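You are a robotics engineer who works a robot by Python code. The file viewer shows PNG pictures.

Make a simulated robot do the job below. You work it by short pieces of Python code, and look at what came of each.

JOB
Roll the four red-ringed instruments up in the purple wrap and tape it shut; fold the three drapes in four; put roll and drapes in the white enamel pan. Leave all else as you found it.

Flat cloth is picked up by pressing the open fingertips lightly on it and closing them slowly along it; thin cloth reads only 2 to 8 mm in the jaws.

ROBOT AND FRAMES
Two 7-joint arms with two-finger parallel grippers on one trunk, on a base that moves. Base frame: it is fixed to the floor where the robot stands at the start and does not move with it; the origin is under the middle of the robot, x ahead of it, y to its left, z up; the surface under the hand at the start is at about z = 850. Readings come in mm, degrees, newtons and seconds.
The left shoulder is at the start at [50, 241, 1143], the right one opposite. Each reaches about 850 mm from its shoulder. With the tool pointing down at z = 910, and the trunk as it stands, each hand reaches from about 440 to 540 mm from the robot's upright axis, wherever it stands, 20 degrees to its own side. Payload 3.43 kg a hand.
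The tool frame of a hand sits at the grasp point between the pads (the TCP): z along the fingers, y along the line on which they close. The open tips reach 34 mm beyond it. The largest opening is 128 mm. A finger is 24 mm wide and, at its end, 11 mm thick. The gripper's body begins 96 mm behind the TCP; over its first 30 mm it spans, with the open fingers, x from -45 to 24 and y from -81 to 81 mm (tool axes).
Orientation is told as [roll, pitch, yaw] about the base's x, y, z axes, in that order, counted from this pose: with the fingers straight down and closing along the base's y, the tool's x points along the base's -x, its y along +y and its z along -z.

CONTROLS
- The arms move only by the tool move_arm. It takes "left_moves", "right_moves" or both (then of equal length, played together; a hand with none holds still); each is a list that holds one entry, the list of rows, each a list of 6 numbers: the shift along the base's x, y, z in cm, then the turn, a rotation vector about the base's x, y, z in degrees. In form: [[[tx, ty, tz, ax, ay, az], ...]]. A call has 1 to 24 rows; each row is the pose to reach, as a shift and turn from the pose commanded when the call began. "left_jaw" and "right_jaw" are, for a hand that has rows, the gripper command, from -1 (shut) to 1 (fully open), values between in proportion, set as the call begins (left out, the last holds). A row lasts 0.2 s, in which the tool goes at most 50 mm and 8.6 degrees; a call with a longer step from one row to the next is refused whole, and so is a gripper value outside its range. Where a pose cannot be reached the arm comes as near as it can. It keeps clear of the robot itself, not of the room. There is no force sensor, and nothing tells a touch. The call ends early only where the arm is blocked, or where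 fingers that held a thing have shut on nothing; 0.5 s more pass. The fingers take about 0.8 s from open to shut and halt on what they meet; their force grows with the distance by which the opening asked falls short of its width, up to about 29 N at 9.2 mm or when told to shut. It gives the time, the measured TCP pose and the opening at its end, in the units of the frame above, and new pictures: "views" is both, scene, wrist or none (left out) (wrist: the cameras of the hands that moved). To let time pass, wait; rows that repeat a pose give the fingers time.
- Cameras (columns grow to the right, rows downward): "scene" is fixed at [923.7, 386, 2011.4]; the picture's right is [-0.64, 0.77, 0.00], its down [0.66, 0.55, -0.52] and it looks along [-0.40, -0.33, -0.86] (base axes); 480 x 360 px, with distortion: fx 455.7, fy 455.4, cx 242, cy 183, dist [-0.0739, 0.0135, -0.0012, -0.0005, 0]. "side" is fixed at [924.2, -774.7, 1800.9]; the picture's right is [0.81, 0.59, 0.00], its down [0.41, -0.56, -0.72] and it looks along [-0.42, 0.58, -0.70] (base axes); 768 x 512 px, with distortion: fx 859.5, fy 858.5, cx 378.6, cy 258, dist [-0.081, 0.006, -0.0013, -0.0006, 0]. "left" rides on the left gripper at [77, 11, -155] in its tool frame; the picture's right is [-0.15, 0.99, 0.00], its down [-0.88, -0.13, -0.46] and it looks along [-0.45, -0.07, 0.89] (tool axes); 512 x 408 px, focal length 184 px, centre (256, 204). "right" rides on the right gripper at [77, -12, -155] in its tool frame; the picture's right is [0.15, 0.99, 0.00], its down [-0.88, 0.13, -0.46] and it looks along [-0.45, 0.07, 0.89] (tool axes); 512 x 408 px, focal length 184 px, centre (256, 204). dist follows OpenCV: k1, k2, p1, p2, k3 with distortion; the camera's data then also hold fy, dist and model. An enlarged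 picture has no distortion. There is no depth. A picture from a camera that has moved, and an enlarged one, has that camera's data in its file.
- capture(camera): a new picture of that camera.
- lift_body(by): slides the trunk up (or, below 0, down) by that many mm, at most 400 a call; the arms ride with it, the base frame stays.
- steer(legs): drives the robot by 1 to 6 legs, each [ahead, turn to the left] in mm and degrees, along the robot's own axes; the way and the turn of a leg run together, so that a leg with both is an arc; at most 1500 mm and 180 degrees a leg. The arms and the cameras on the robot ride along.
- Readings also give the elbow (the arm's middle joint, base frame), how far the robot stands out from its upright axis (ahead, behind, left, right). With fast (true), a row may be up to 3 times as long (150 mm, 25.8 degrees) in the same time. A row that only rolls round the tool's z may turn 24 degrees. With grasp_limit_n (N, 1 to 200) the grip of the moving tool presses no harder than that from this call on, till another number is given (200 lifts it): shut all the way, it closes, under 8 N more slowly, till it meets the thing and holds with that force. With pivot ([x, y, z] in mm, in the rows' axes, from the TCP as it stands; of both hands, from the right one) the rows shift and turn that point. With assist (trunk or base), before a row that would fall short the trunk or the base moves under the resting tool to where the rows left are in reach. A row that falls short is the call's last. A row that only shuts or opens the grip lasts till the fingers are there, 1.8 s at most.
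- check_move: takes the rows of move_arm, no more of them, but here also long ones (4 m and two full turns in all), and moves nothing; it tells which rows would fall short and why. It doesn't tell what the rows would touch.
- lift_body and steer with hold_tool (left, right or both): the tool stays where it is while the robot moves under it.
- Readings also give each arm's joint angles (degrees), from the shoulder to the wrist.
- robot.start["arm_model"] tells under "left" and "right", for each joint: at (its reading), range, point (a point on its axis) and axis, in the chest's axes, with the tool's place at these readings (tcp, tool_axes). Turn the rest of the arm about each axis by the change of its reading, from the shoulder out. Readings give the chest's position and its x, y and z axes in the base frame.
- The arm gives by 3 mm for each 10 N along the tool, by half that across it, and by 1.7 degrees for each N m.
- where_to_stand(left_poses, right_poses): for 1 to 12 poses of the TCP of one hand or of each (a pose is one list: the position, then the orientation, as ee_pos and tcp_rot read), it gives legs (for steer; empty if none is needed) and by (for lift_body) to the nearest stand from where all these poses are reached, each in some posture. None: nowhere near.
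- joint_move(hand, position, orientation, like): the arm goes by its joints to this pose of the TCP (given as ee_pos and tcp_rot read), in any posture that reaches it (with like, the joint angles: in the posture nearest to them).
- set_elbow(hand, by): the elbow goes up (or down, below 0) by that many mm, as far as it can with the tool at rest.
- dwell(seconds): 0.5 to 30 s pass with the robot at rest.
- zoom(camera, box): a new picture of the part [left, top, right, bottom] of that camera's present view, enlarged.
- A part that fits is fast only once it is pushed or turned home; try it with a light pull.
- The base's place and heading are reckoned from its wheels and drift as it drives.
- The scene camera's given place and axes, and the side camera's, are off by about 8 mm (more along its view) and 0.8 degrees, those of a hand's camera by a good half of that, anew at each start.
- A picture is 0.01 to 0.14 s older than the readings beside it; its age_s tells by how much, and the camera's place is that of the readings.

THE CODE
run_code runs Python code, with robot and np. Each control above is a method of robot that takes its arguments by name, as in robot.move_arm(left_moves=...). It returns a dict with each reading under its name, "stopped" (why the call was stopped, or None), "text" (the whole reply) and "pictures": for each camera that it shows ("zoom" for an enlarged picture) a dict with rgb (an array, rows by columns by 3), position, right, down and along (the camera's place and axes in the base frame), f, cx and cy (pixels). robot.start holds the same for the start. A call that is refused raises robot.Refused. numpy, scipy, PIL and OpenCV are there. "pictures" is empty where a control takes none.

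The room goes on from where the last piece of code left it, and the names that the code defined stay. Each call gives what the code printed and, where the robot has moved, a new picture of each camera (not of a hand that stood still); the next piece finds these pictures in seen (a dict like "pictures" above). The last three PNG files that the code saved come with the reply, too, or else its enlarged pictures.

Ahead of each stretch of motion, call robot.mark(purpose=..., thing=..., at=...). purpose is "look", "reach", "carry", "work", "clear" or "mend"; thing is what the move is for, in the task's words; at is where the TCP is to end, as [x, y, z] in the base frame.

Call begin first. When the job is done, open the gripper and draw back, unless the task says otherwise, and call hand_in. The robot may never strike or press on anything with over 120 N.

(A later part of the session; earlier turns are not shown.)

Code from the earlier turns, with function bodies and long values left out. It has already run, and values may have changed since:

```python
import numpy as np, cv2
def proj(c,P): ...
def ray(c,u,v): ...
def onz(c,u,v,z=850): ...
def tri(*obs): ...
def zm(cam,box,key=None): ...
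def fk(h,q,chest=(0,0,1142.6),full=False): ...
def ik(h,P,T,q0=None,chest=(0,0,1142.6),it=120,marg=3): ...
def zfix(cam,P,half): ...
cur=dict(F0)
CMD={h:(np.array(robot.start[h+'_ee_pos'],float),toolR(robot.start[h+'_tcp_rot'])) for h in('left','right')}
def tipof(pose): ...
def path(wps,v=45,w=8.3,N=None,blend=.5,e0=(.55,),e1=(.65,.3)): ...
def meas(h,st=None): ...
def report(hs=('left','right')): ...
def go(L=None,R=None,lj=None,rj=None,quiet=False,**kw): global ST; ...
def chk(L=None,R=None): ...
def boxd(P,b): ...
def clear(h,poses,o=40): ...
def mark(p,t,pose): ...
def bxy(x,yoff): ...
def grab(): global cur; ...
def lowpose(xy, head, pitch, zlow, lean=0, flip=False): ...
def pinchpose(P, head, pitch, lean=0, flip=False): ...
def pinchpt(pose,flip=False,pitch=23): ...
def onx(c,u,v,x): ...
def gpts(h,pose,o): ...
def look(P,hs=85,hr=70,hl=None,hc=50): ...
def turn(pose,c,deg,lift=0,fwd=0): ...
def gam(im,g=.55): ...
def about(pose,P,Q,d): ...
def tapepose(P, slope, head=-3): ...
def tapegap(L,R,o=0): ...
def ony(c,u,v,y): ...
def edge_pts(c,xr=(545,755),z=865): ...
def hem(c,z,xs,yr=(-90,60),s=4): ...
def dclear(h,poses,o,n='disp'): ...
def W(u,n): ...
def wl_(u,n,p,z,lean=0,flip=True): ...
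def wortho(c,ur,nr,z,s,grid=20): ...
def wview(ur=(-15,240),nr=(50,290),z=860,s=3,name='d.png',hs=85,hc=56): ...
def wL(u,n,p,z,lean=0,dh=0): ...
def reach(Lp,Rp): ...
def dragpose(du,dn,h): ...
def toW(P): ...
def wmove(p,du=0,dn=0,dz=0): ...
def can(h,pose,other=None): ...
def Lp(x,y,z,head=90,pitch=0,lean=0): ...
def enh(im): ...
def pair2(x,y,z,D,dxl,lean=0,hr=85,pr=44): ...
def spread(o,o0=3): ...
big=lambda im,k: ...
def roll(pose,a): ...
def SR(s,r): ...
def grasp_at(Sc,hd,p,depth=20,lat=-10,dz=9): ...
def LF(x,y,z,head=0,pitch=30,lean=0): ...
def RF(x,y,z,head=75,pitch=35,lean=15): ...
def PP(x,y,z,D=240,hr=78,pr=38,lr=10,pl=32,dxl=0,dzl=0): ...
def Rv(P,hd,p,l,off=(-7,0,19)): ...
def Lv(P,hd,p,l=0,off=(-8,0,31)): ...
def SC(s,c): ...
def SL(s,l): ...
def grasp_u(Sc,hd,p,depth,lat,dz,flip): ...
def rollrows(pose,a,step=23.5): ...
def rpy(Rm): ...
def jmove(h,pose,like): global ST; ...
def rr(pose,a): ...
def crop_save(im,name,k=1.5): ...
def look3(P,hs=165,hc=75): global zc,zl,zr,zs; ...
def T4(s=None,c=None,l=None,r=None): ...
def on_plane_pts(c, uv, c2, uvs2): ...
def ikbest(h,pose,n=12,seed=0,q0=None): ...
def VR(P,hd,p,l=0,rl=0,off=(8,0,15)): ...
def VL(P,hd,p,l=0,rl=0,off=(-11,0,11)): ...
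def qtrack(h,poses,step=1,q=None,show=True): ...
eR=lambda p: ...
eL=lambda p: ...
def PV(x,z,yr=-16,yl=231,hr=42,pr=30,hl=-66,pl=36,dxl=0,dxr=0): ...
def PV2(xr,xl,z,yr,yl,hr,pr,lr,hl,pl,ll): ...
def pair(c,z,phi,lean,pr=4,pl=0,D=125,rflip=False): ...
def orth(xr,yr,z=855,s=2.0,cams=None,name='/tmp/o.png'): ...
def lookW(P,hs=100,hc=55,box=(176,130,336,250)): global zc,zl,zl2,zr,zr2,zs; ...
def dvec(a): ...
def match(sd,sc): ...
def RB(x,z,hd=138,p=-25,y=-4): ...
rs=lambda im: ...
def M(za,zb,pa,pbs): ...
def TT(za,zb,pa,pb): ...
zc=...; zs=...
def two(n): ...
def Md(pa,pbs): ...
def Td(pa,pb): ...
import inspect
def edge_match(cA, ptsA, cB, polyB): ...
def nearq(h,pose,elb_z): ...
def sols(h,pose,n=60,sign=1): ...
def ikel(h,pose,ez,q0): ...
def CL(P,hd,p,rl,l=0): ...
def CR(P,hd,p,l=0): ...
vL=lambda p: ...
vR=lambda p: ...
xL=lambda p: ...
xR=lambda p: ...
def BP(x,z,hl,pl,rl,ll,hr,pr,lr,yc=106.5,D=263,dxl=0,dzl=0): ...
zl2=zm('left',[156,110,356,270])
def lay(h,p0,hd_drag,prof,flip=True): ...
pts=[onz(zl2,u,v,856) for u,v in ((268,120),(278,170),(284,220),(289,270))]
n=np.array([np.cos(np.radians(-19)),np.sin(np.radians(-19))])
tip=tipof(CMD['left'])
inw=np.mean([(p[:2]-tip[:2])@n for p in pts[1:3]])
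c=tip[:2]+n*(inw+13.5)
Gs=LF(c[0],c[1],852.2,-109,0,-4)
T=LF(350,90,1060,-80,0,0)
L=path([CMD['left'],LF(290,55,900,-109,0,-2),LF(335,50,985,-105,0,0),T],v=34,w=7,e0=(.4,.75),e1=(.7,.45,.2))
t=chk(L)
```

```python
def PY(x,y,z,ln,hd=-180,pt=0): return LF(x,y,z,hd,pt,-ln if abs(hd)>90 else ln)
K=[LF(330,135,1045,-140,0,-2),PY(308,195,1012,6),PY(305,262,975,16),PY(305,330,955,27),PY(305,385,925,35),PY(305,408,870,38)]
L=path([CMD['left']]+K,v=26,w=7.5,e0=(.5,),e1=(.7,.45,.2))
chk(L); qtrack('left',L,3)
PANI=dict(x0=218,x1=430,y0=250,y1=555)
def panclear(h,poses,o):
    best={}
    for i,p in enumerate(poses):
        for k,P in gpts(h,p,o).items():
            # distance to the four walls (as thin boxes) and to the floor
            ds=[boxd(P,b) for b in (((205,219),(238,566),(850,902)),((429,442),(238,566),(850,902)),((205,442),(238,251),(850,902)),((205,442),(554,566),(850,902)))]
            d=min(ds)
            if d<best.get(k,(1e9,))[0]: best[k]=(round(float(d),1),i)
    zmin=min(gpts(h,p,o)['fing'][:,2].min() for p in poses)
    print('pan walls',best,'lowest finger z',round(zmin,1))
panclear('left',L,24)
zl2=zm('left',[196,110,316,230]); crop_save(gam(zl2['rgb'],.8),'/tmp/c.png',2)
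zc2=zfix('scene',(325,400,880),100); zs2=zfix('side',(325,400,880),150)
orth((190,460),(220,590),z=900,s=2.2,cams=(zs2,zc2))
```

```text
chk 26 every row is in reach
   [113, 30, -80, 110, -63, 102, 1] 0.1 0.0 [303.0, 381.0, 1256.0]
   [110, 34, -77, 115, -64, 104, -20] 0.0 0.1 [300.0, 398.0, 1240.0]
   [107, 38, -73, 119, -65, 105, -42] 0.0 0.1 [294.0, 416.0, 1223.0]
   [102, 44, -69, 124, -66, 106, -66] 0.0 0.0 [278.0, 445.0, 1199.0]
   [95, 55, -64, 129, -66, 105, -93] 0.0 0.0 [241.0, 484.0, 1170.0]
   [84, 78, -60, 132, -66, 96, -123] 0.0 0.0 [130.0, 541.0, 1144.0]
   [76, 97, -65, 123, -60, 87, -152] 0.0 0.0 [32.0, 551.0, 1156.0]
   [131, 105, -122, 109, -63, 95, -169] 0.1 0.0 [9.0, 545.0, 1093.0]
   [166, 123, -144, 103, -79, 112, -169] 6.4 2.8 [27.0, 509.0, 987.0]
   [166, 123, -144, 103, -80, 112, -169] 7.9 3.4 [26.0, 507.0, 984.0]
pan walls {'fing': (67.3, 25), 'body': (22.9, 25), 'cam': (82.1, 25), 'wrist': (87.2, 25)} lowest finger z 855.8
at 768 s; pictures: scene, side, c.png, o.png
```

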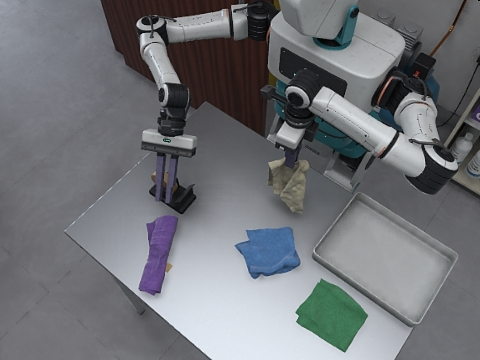

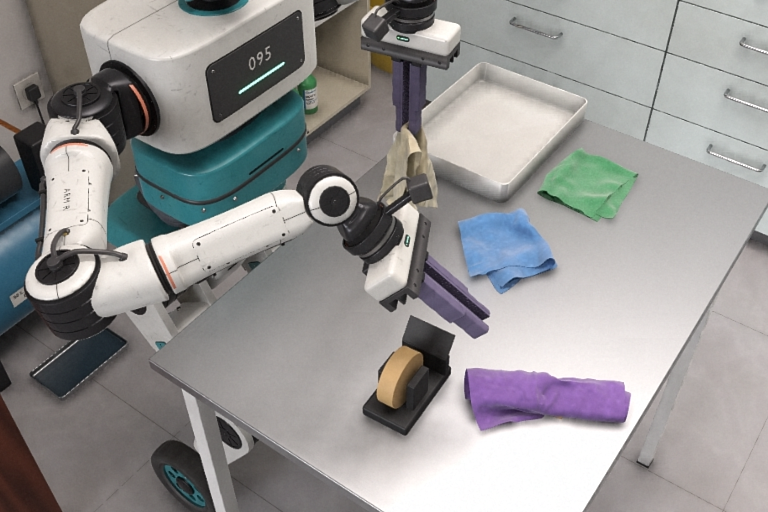

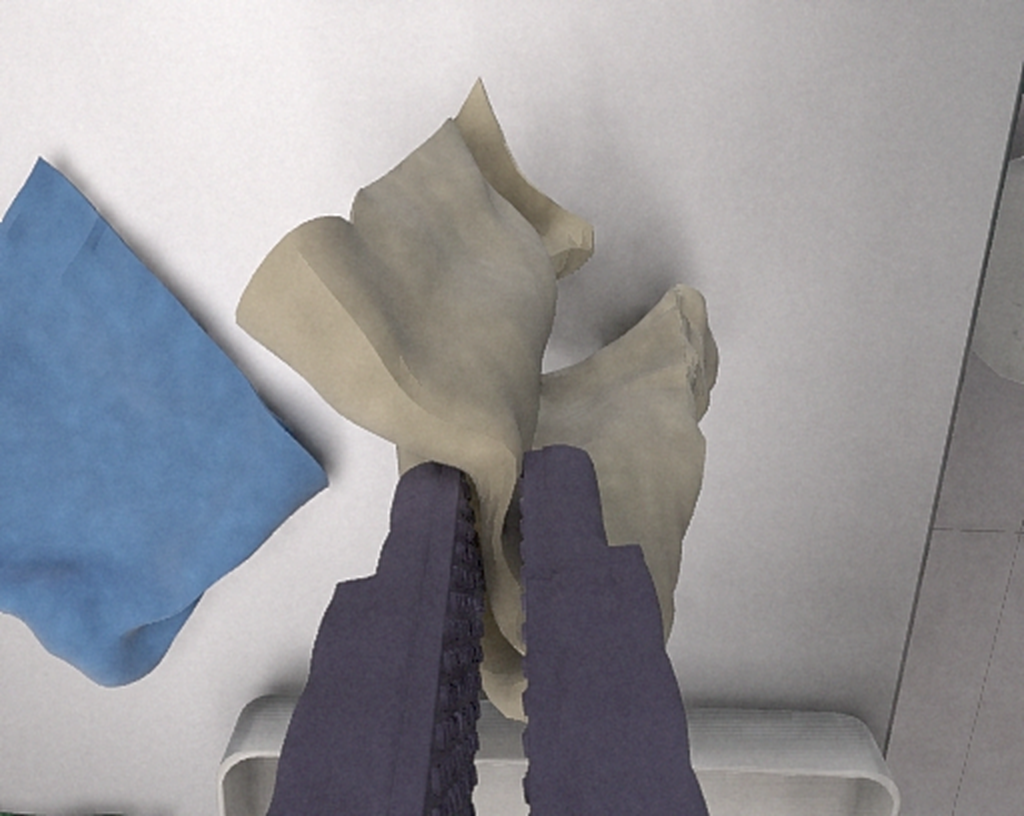

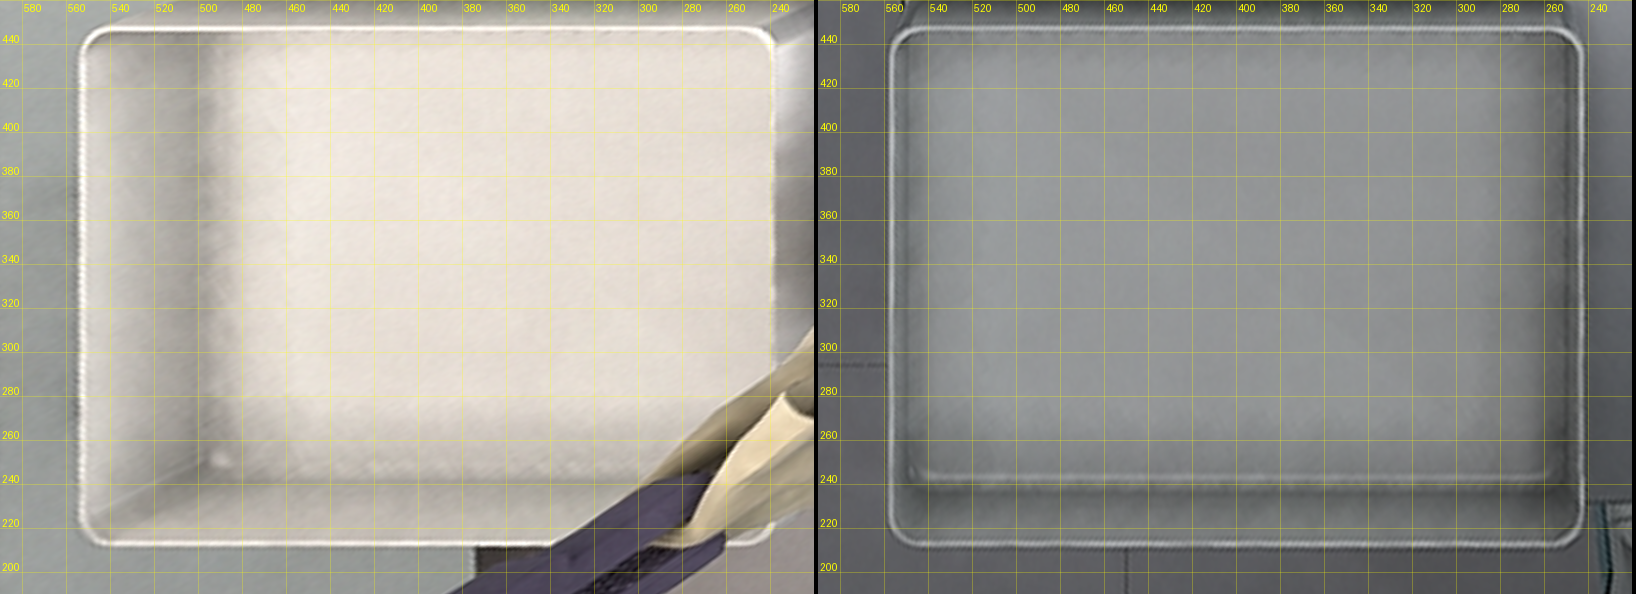

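```python
cands_c={'low':(688,738),'curl':(505,585),'hem2':(470,567),'corner':(388,466),'c2':(402,491),'spineEnd':(402,297)}
cands_l={'lobe':(685,288),'tipA':(480,78),'tipB':(452,120),'wing':(238,318),'mid':(592,245),'c':(355,195)}
cands_s={'r':(703,551),'l':(450,520),'m':(490,525),'loop':(635,315)}
for a,pa in cands_c.items():
    for b,pb in cands_l.items():
        P,e=tri((zc,pa[0]/2.4,pa[1]/2.4),(zl2,pb[0]/2,pb[1]/2))
        if e[0]<2.5 and 850<P[2]<1080: print('c',a,'l',b,P,e)
    for b,pb in cands_s.items():
        P,e=tri((zc,pa[0]/2.4,pa[1]/2.4),(zs,pb[0]/1.5,pb[1]/1.5))
        if e[0]<2.5 and 850<P[2]<1080: print('c',a,'s',b,P,e)
for a,pa in cands_s.items():
    for b,pb in cands_l.items():
        P,e=tri((zs,pa[0]/1.5,pa[1]/1.5),(zl2,pb[0]/2,pb[1]/2))
        if e[0]<2.5 and 850<P[2]<1080: print('s',a,'l',b,P,e)
zc2=zfix('scene',(352,95,985),34); crop_save(gam(zc2['rgb'],1.0),'/tmp/b.png',2.4)
zs2=zfix('side',(350,90,985),60); crop_save(gam(zs2['rgb'],1.2),'/tmp/a.png',1.5)
```

```text
c corner l tipA [359.1  28.7 913.8] [0.1 0.1]
c corner l tipB [366.3  35.6 930.2] [2.1 2.1]
c corner l c [385.4  47.9 967.8] [2.2 2.2]
c c2 l tipA [358.1  31.5 899.5] [2.3 2.3]
c c2 l tipB [365.6  38.6 916.6] [0.3 0.3]
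c c2 l c [385.5  51.3 956.2] [0. 0.]
c spineEnd l tipA [ 356.2   25.  1007.3] [1. 1.]
c spineEnd l tipB [ 361.4   30.  1018.1] [0.4 0.4]
c spineEnd l wing [ 390.3   50.8 1071.7] [2.4 2.4]
c spineEnd l c [ 375.5   39.2 1043.3] [0.6 0.6]
s r l wing [414.3  80.2 946.6] [1.8 1.8]
s l l lobe [302.3  78.7 906.2] [1.1 1.1]
s m l tipA [357.4  25.9 967.4] [0.4 0.4]
s m l mid [329.8  65.2 926.6] [0.5 0.5]
s loop l wing [ 393.    57.3 1055.3] [1. 1.]
at 768 s; pictures: b.png, a.png
```

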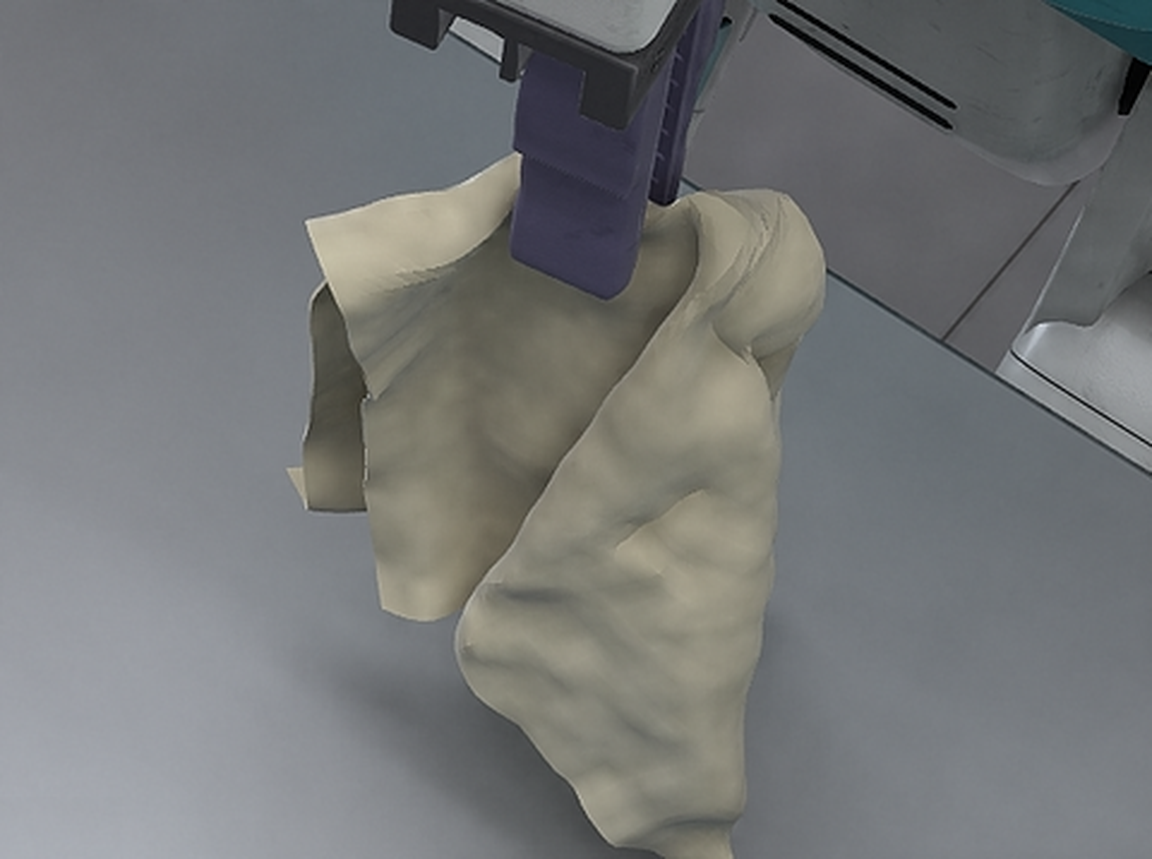

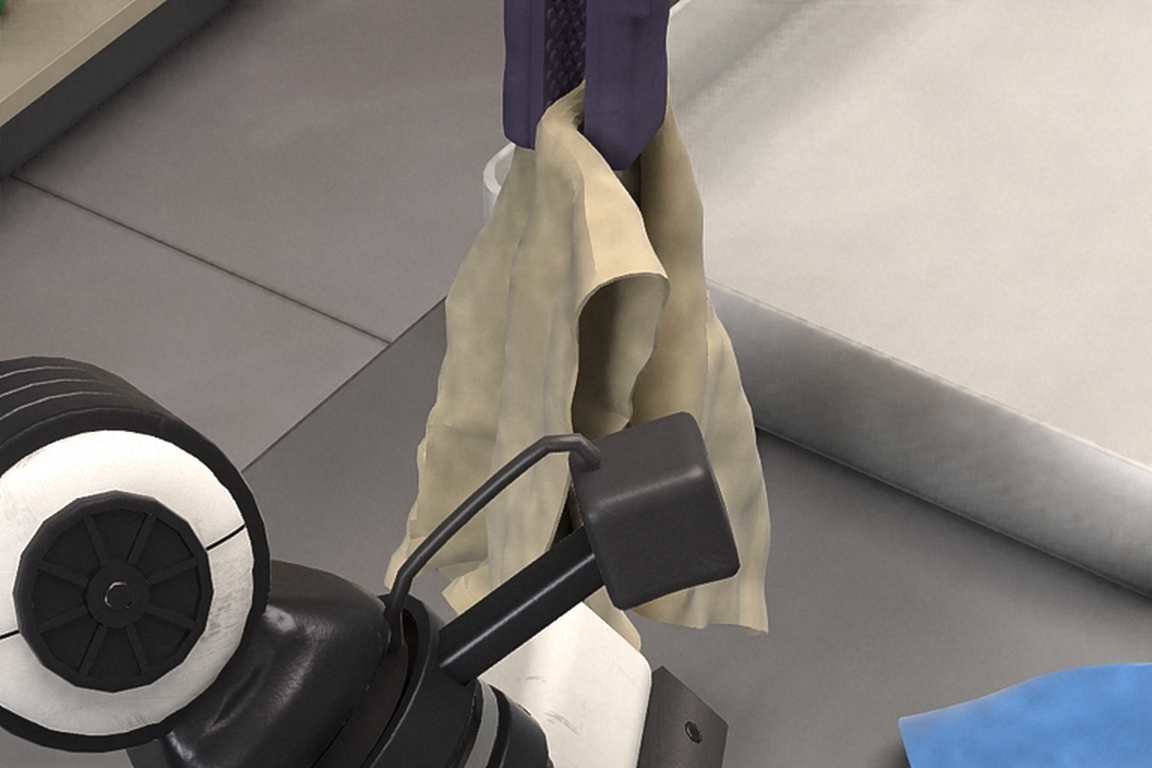

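```python
for P,hd,pt in (((330,430,1100),0,-25),((320,480,1100),0,-25),((320,480,1100),0,-15),((320,560,1080),0,-22)):
    T=LF(*P,hd,pt,0)
    L=path([CMD['left'],LF(345,170,1105,-62,-10,0),T],v=36,w=7)
    print(P,pt); chk(L); qtrack('left',L,100)
```

```text
(330, 430, 1100) -25
chk 14 left hand would fall short: row 12, 13, 14 (row 12: joint 3, 6 at its end (1 is at the shoulder); short by 10.0 mm and 2.0 degrees; another posture of the arm reaches the last pose; with assist the robot looks for a place from which the rows are in reach)
   [115, 31, -81, 109, -61, 104, 6] 0.0 0.0 [299.0, 383.0, 1263.0]
   [155, 57, -144, 90, -54, 112, 20] 28.3 7.6 [142.0, 493.0, 1299.0]
(320, 480, 1100) -25
chk 14 left hand would fall short: row 11, 12, 13, 14 (row 11: joint 3, 6 at its end (1 is at the shoulder); short by 15.0 mm and 3.0 degrees; another posture of the arm reaches the last pose; with assist the robot looks for a place from which the rows are in reach)
   [115, 31, -81, 109, -61, 104, 6] 0.0 0.0 [299.0, 383.0, 1263.0]
   [155, 61, -144, 87, -62, 112, 14] 48.3 11.2 [132.0, 508.0, 1279.0]
(320, 480, 1100) -15
chk 14 left hand would fall short: row 12, 13, 14 (row 12: joint 3, 6 at its end (1 is at the shoulder); short by 22.0 mm and 4.0 degrees; another posture of the arm reaches the last pose; with assist the robot looks for a place from which the rows are in reach)
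   [115, 31, -81, 109, -61, 104, 6] 0.0 0.0 [299.0, 383.0, 1263.0]
   [161, 66, -144, 90, -64, 112, 15] 40.0 6.8 [110.0, 519.0, 1268.0]
(320, 560, 1080) -22
chk 16 left hand would fall short: row 12, 13, 14, 15, 16 (row 12: joint 3, 6 at its end (1 is at the shoulder); short by 28.0 mm and 4.0 degrees; another posture of the arm reaches the last pose; with assist the robot looks for a place from which the rows are in reach)
   [115, 31, -81, 109, -61, 104, 6] 0.0 0.0 [299.0, 383.0, 1263.0]
   [151, 66, -144, 73, -74, 112, -3] 51.2 10.2 [131.0, 520.0, 1254.0]
at 768 s; pictures: scene, side
```

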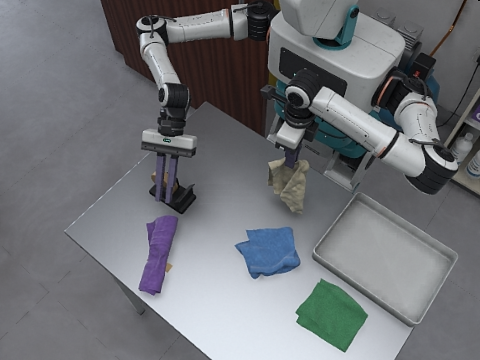

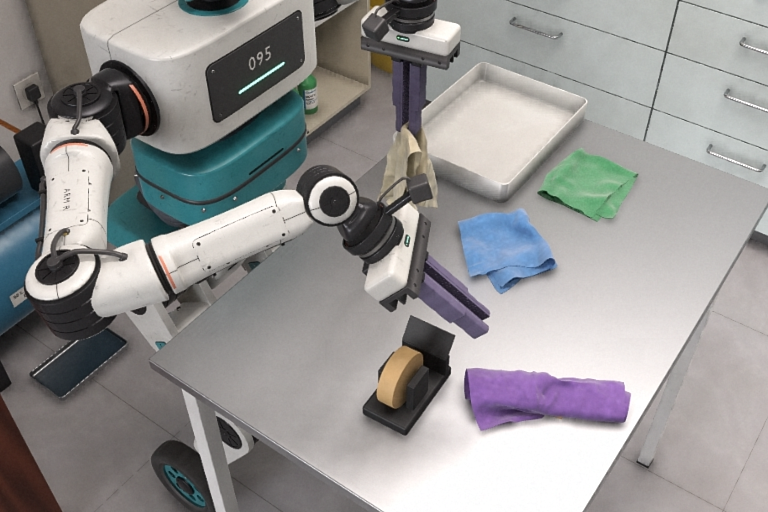

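```python
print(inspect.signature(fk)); 
mark('carry','beige drape',CMD['left'])
ST=robot.lift_body(by=130,hold_tool='left'); print(ST['stopped'],ST['chest position'],ST['clock'])
CMD['right']=meas('right'); report()
for P,hd,pt in (((330,430,1100),0,-25),((320,560,1080),0,-22)):
    T=LF(*P,hd,pt,0)
    L=path([CMD['left'],LF(345,170,1105,-62,-10,0),T],v=36,w=7)
    print(P,pt); chk(L); qtrack('left',L,100)
```

```text
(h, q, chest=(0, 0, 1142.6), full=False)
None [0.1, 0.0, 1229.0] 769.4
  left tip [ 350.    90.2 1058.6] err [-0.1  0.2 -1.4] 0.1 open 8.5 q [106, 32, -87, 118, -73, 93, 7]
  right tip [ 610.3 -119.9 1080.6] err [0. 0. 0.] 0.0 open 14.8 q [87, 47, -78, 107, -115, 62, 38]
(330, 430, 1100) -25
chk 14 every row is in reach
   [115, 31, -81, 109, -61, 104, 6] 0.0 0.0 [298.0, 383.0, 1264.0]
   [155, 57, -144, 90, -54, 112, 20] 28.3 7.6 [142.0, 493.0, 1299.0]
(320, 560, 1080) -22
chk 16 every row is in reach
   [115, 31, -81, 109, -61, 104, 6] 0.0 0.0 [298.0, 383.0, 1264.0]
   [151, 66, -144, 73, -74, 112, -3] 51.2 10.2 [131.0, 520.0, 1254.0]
at 770 s; pictures: scene, right, side
```

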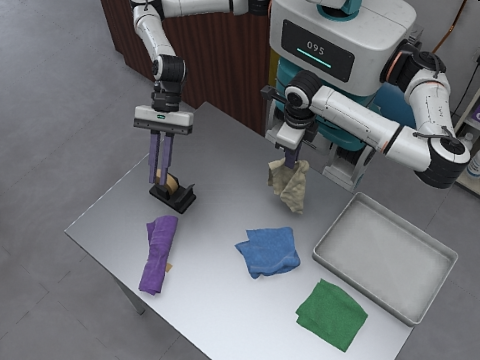

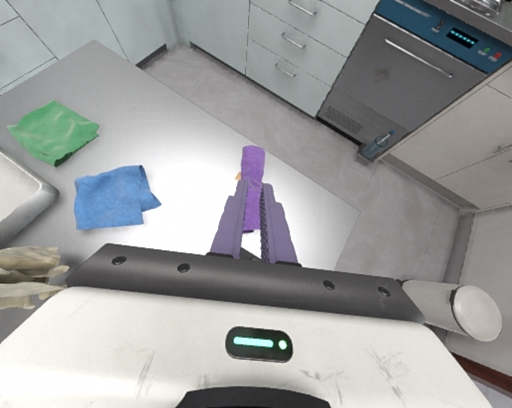

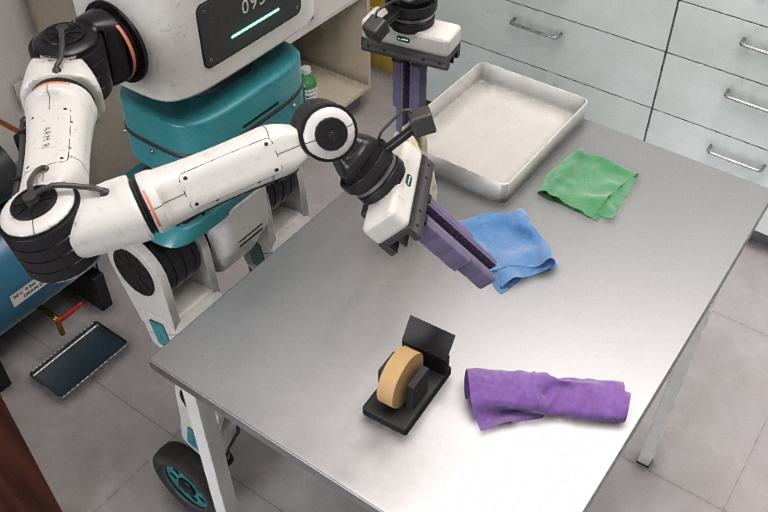

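```python
fk.__defaults__=((0,0,1229.0),False)
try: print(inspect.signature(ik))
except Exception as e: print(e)
if 'chest' in inspect.signature(ik).parameters:
    ik.__defaults__=tuple((0,0,1229.0) if (isinstance(d,tuple) and len(d)==3) else d for d in ik.__defaults__)
qtrack('left',[CMD['left']])
grab(); zr2=zm('right',[0,225,100,325]); crop_save(np.rot90(zr2['rgb'],-1),'/tmp/c.png',2)
```

```text
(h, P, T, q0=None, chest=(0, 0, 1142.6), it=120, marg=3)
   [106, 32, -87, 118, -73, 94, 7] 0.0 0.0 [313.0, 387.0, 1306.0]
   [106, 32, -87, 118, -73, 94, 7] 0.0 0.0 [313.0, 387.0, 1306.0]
at 770 s; pictures: c.png
```

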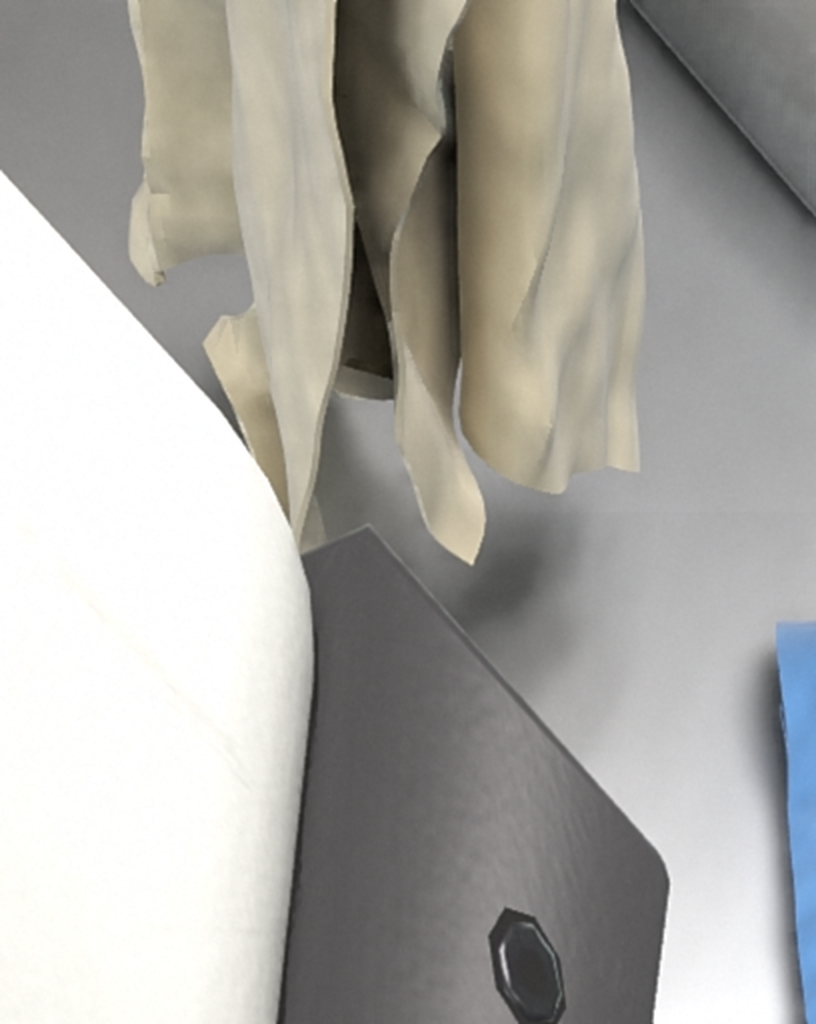

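```python
T=LF(325,440,1105,0,-27,0)
L=path([CMD['left'],LF(345,165,1108,-62,-10,0),T],v=34,w=7,e0=(.4,.75),e1=(.7,.45,.2))
t=chk(L); qtrack('left',L,100)
if 'every row' in t:
    mark('carry','beige drape',T)
    go(L); robot.dwell(seconds=.5)
    grab(); zs=zfix('side',(320,440,1020),75); zc=zfix('scene',(320,440,1020),45); zl2=zm('left',[176,110,336,250])
    crop_save(gam(zs['rgb'],1.2),'/tmp/a.png',1.5); crop_save(zc['rgb'],'/tmp/b.png',2.4); crop_save(zl2['rgb'],'/tmp/c.png',2)
```

```text
chk 15 every row is in reach
   [107, 32, -87, 117, -71, 95, 8] 0.3 0.0 [310.0, 391.0, 1310.0]
   [145, 61, -144, 91, -59, 112, 19] 5.6 1.2 [154.0, 508.0, 1350.0]
t 773.2 rows 15 chest z 1230.6
  left tip [ 324.8  440.6 1104.5] err [-0.2  0.5 -0.5] 0.3 open 2.2 q [142, 63, -139, 90, -61, 115, 19]
at 774 s; pictures: scene, left, side, a.png, b.png, c.png
```

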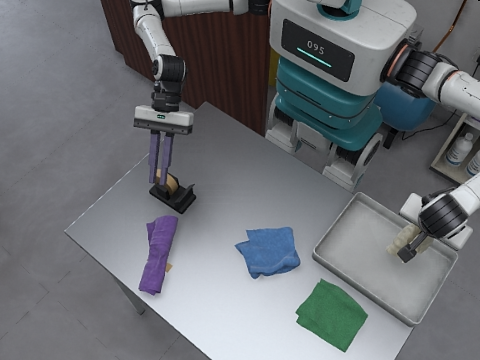

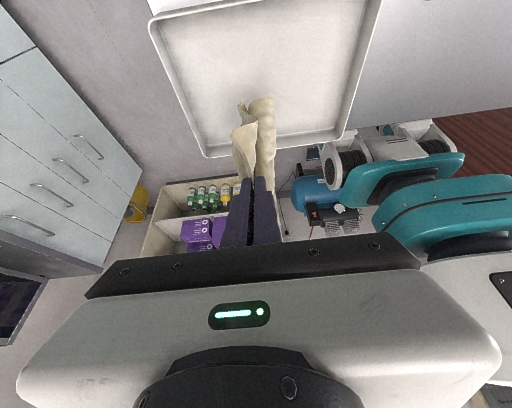

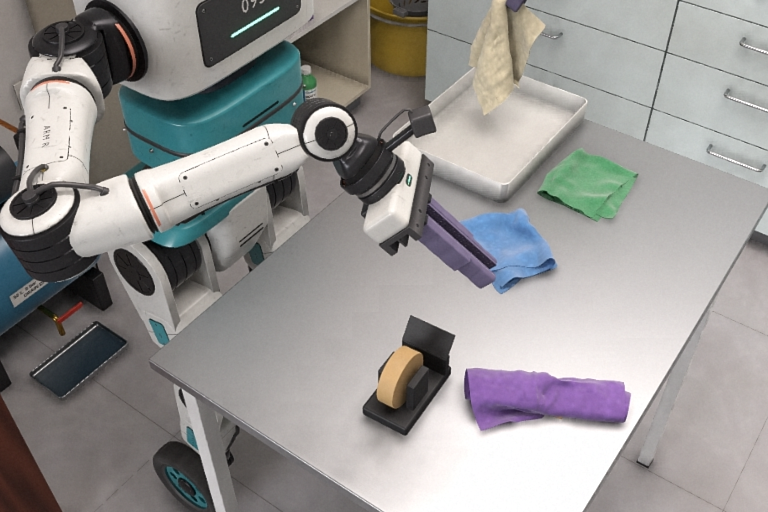

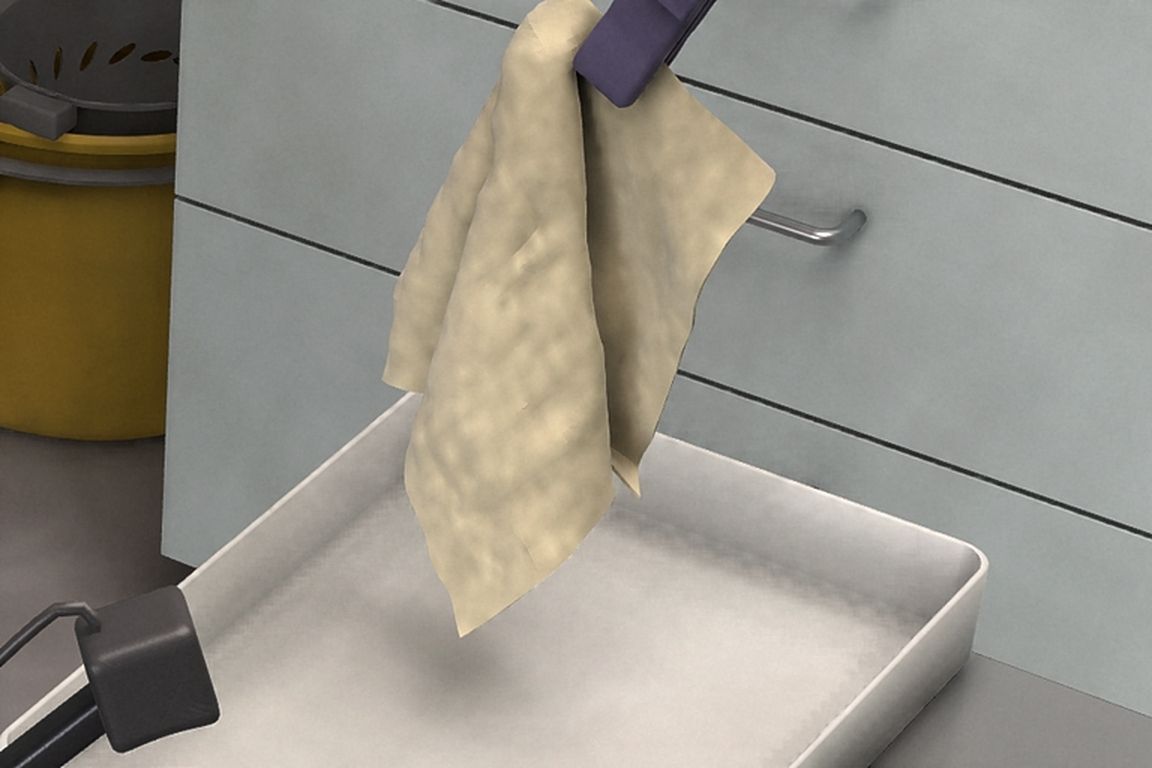

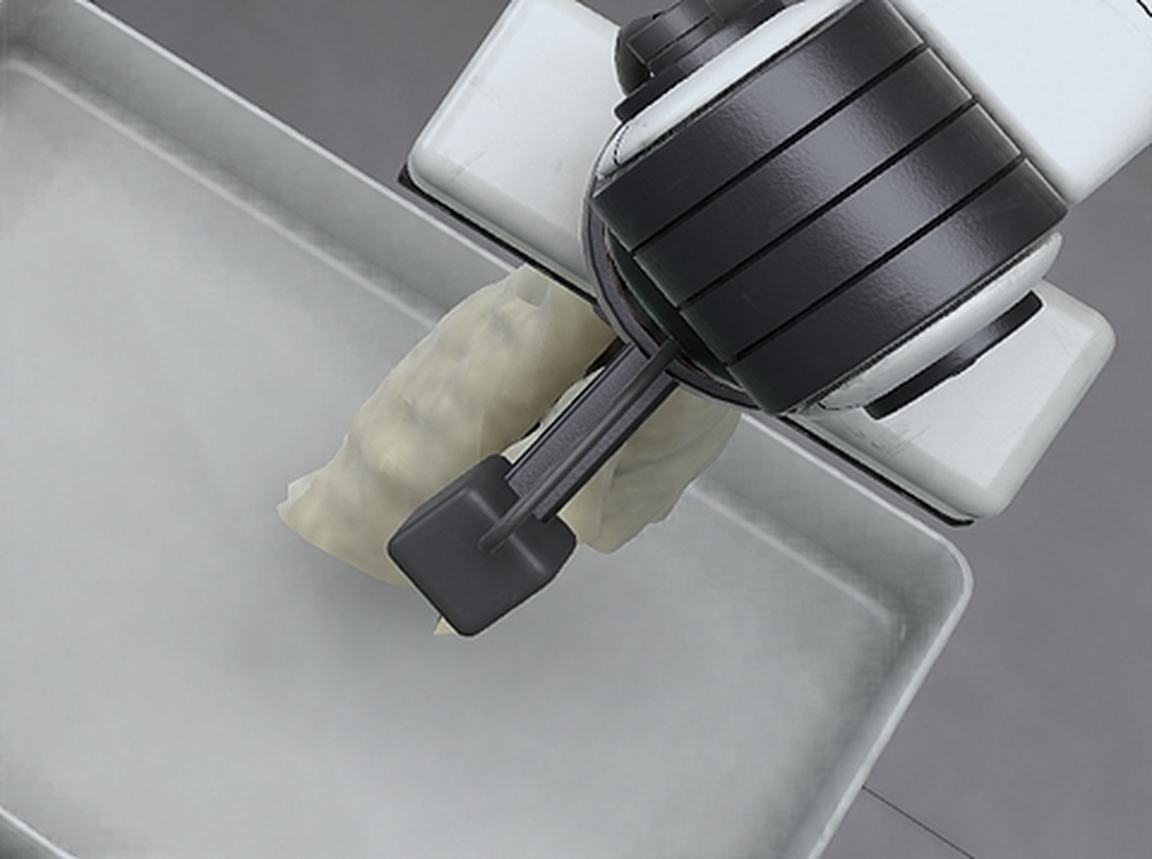

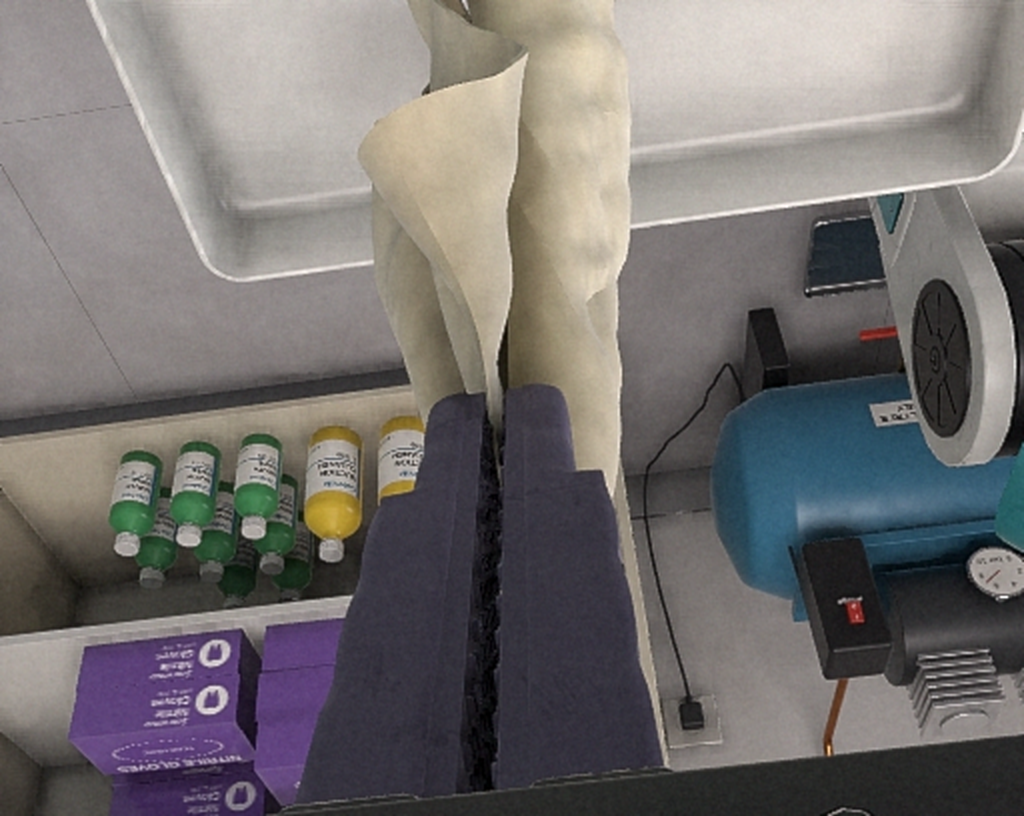

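```python
zl3=zm('left',[216,80,306,152]); crop_save(gam(zl3['rgb'],1.2),'/tmp/c.png',2)
for nm,px in (('low',(463,635)),('wing',(640,497)),('back',(383,380))):
    print(nm)
    for y in (400,420,440,460,480):
        d=ray(zs,px[0]/1.5,px[1]/1.5); P=zs['position']+d*(y-zs['position'][1])/d[1]
        print('  ',P.round(),(proj(zc,P)[0]*2.4).round(),(proj(zl3,P)[0]*2).round())
```

```text
low
   [311. 400. 895.] [313. 499.] [628. 274.]
   [300. 420. 880.] [377. 534.] [504. 311.]
   [290. 440. 864.] [440. 569.] [393. 345.]
   [279. 460. 849.] [502. 602.] [292. 376.]
   [269. 480. 833.] [563. 635.] [200. 403.]
wing
   [373. 400. 977.] [282. 551.] [678.  64.]
   [364. 420. 963.] [352. 590.] [503. 127.]
   [354. 440. 949.] [421. 627.] [350. 182.]
   [345. 460. 935.] [488. 664.] [215. 231.]
   [336. 480. 921.] [555. 701.] [ 95. 274.]
back
   [269. 400. 986.] [482. 257.] [714. 843.]
   [258. 420. 972.] [551. 292.] [579. 861.]
   [247. 440. 958.] [619. 326.] [458. 876.]
   [236. 460. 944.] [686. 360.] [350. 891.]
   [225. 480. 931.] [752. 393.] [251. 904.]
at 774 s; pictures: c.png
```

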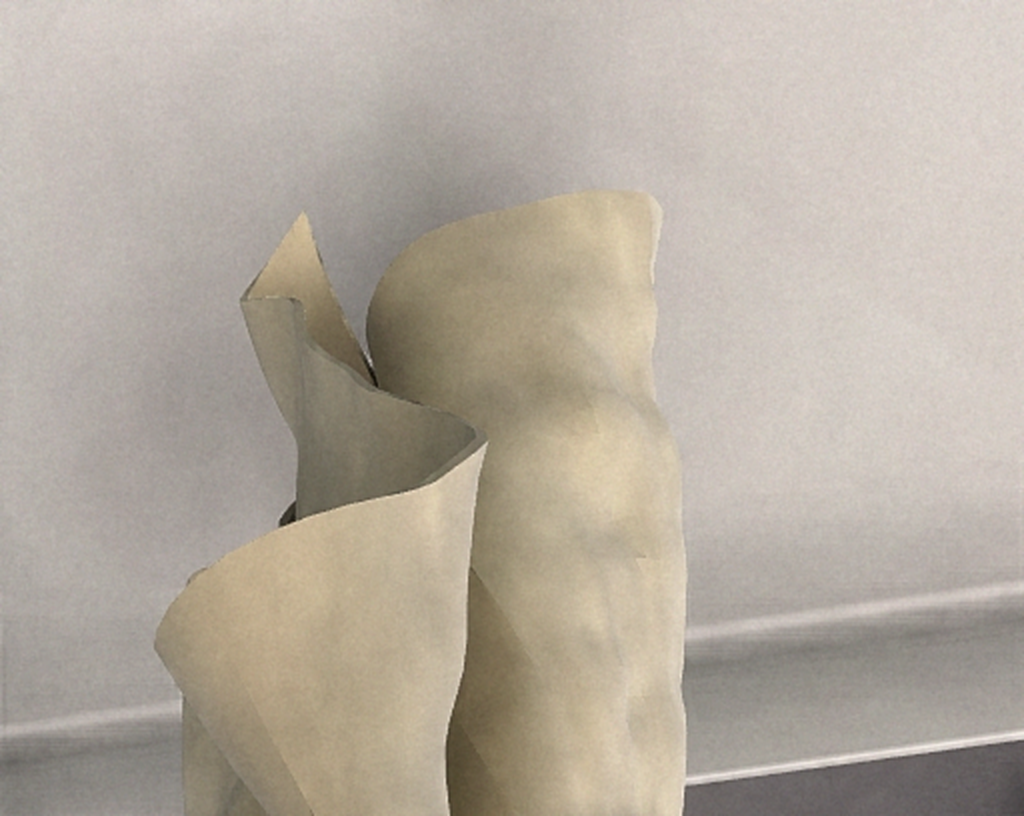

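```python
grab()
print(CMD['left'][0], CMD['right'][0])
crop_save(cur['side']['rgb'],'a.png',1.5); crop_save(cur['scene']['rgb'],'b.png',2.4)
```

```text
[ 340.43567699  440.         1135.29422182] [ 588.8 -130.8 1104.6]
at 774 s; pictures: a.png, b.png
```

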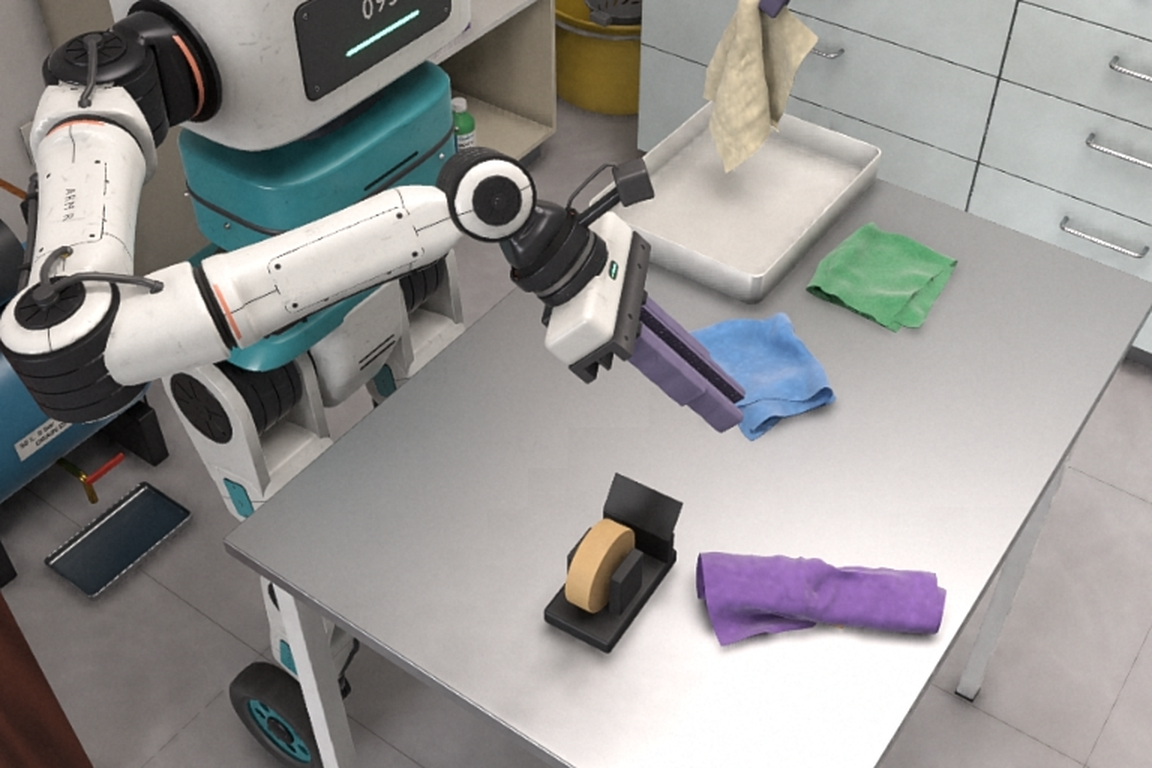

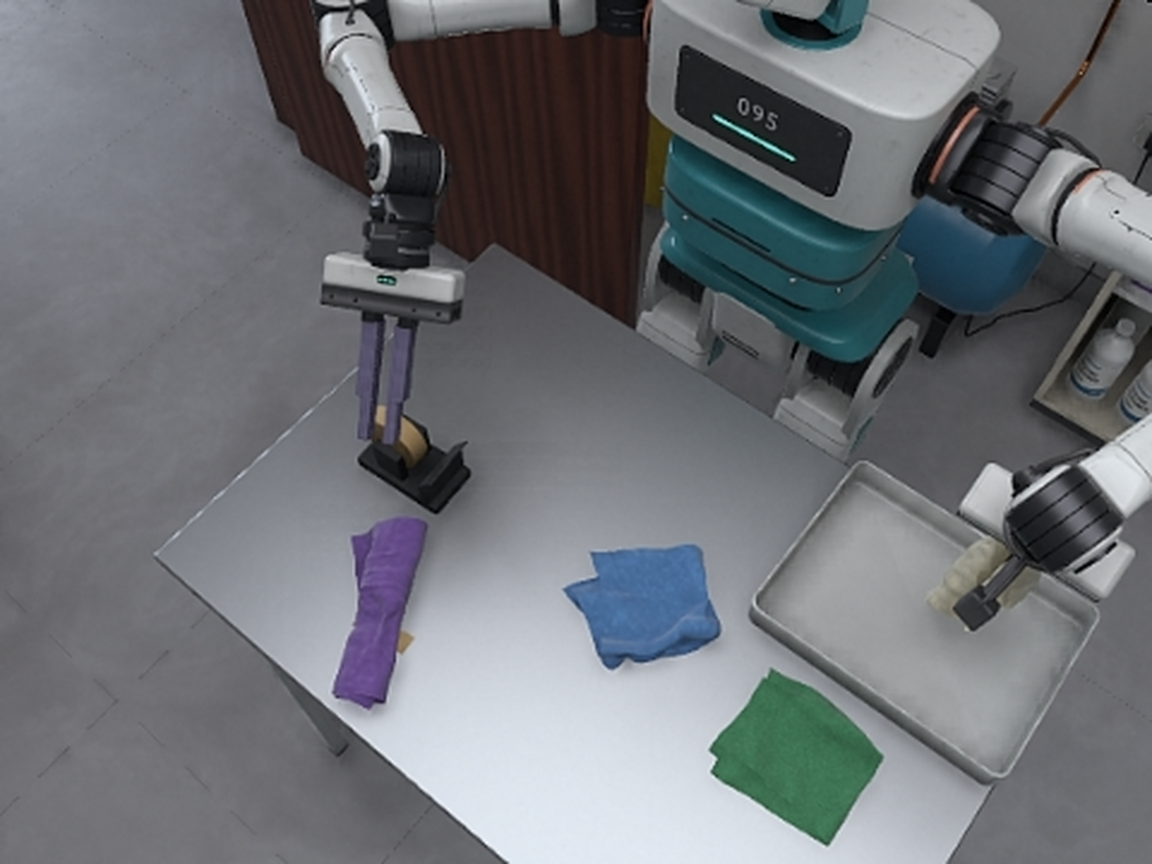

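```python
for P in ((520,80,1200),(520,80,1250),(500,100,1230),(520,80,1300)):
    print(P, proj(cur['side'],np.array(P,float)).round(), proj(cur['scene'],np.array(P,float)).round())
for hd,pt in ((55,0),(55,10),(45,0),(45,-10),(60,-15)):
    wl=[CMD['left'],LF(420,330,1160,hd*.4,-14),LF(520,90,1230,hd,pt)]
    L=path(wl); print(hd,pt); chk(L); qtrack('left',L,6)
look3((330,420,990),130,70)
```

```text
(520, 80, 1200) [[517.  88.]] [[247. 176.]]
(520, 80, 1250) [[521.  53.]] [[247. 163.]]
(500, 100, 1230) [[513.  56.]] [[261. 167.]]
(520, 80, 1300) [[526.  17.]] [[247. 148.]]
55 0
chk 11 every row is in reach
   [144, 59, -142, 89, -56, 112, 23] 0.0 0.0 [162.0, 501.0, 1358.0]
   [142, 26, -133, 75, -38, 94, 71] 0.0 0.0 [237.0, 366.0, 1444.0]
   [138, 4, -131, 53, -33, 97, 89] 0.0 0.0 [269.0, 247.0, 1449.0]
55 10
chk 11 every row is in reach
   [144, 59, -142, 89, -56, 112, 23] 0.0 0.0 [162.0, 501.0, 1358.0]
   [144, 26, -133, 79, -41, 92, 74] 0.0 0.0 [229.0, 362.0, 1452.0]
   [141, 1, -132, 59, -38, 94, 93] 0.0 0.0 [255.0, 232.0, 1463.0]
45 0
chk 11 every row is in reach
   [144, 59, -142, 89, -56, 112, 22] 0.0 0.0 [162.0, 500.0, 1358.0]
   [141, 26, -132, 75, -39, 95, 64] 0.0 0.0 [239.0, 365.0, 1442.0]
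   [137, 4, -130, 53, -34, 97, 80] 0.0 0.0 [271.0, 250.0, 1447.0]
45 -10
chk 11 every row is in reach
   [144, 59, -142, 89, -56, 112, 22] 0.0 0.0 [162.0, 501.0, 1358.0]
   [138, 26, -132, 70, -36, 99, 61] 0.0 0.0 [250.0, 365.0, 1432.0]
   [132, 5, -129, 43, -29, 103, 76] 0.0 0.0 [291.0, 251.0, 1425.0]
60 -15
chk 11 every row is in reach
   [144, 59, -142, 89, -56, 112, 23] 0.0 0.0 [162.0, 501.0, 1358.0]
   [139, 28, -133, 70, -33, 97, 70] 0.0 0.0 [247.0, 372.0, 1431.0]
   [132, 8, -131, 47, -24, 100, 89] 0.0 0.0 [287.0, 271.0, 1428.0]
at 774 s; pictures: scene, side, a.png, b.png, c.png
```

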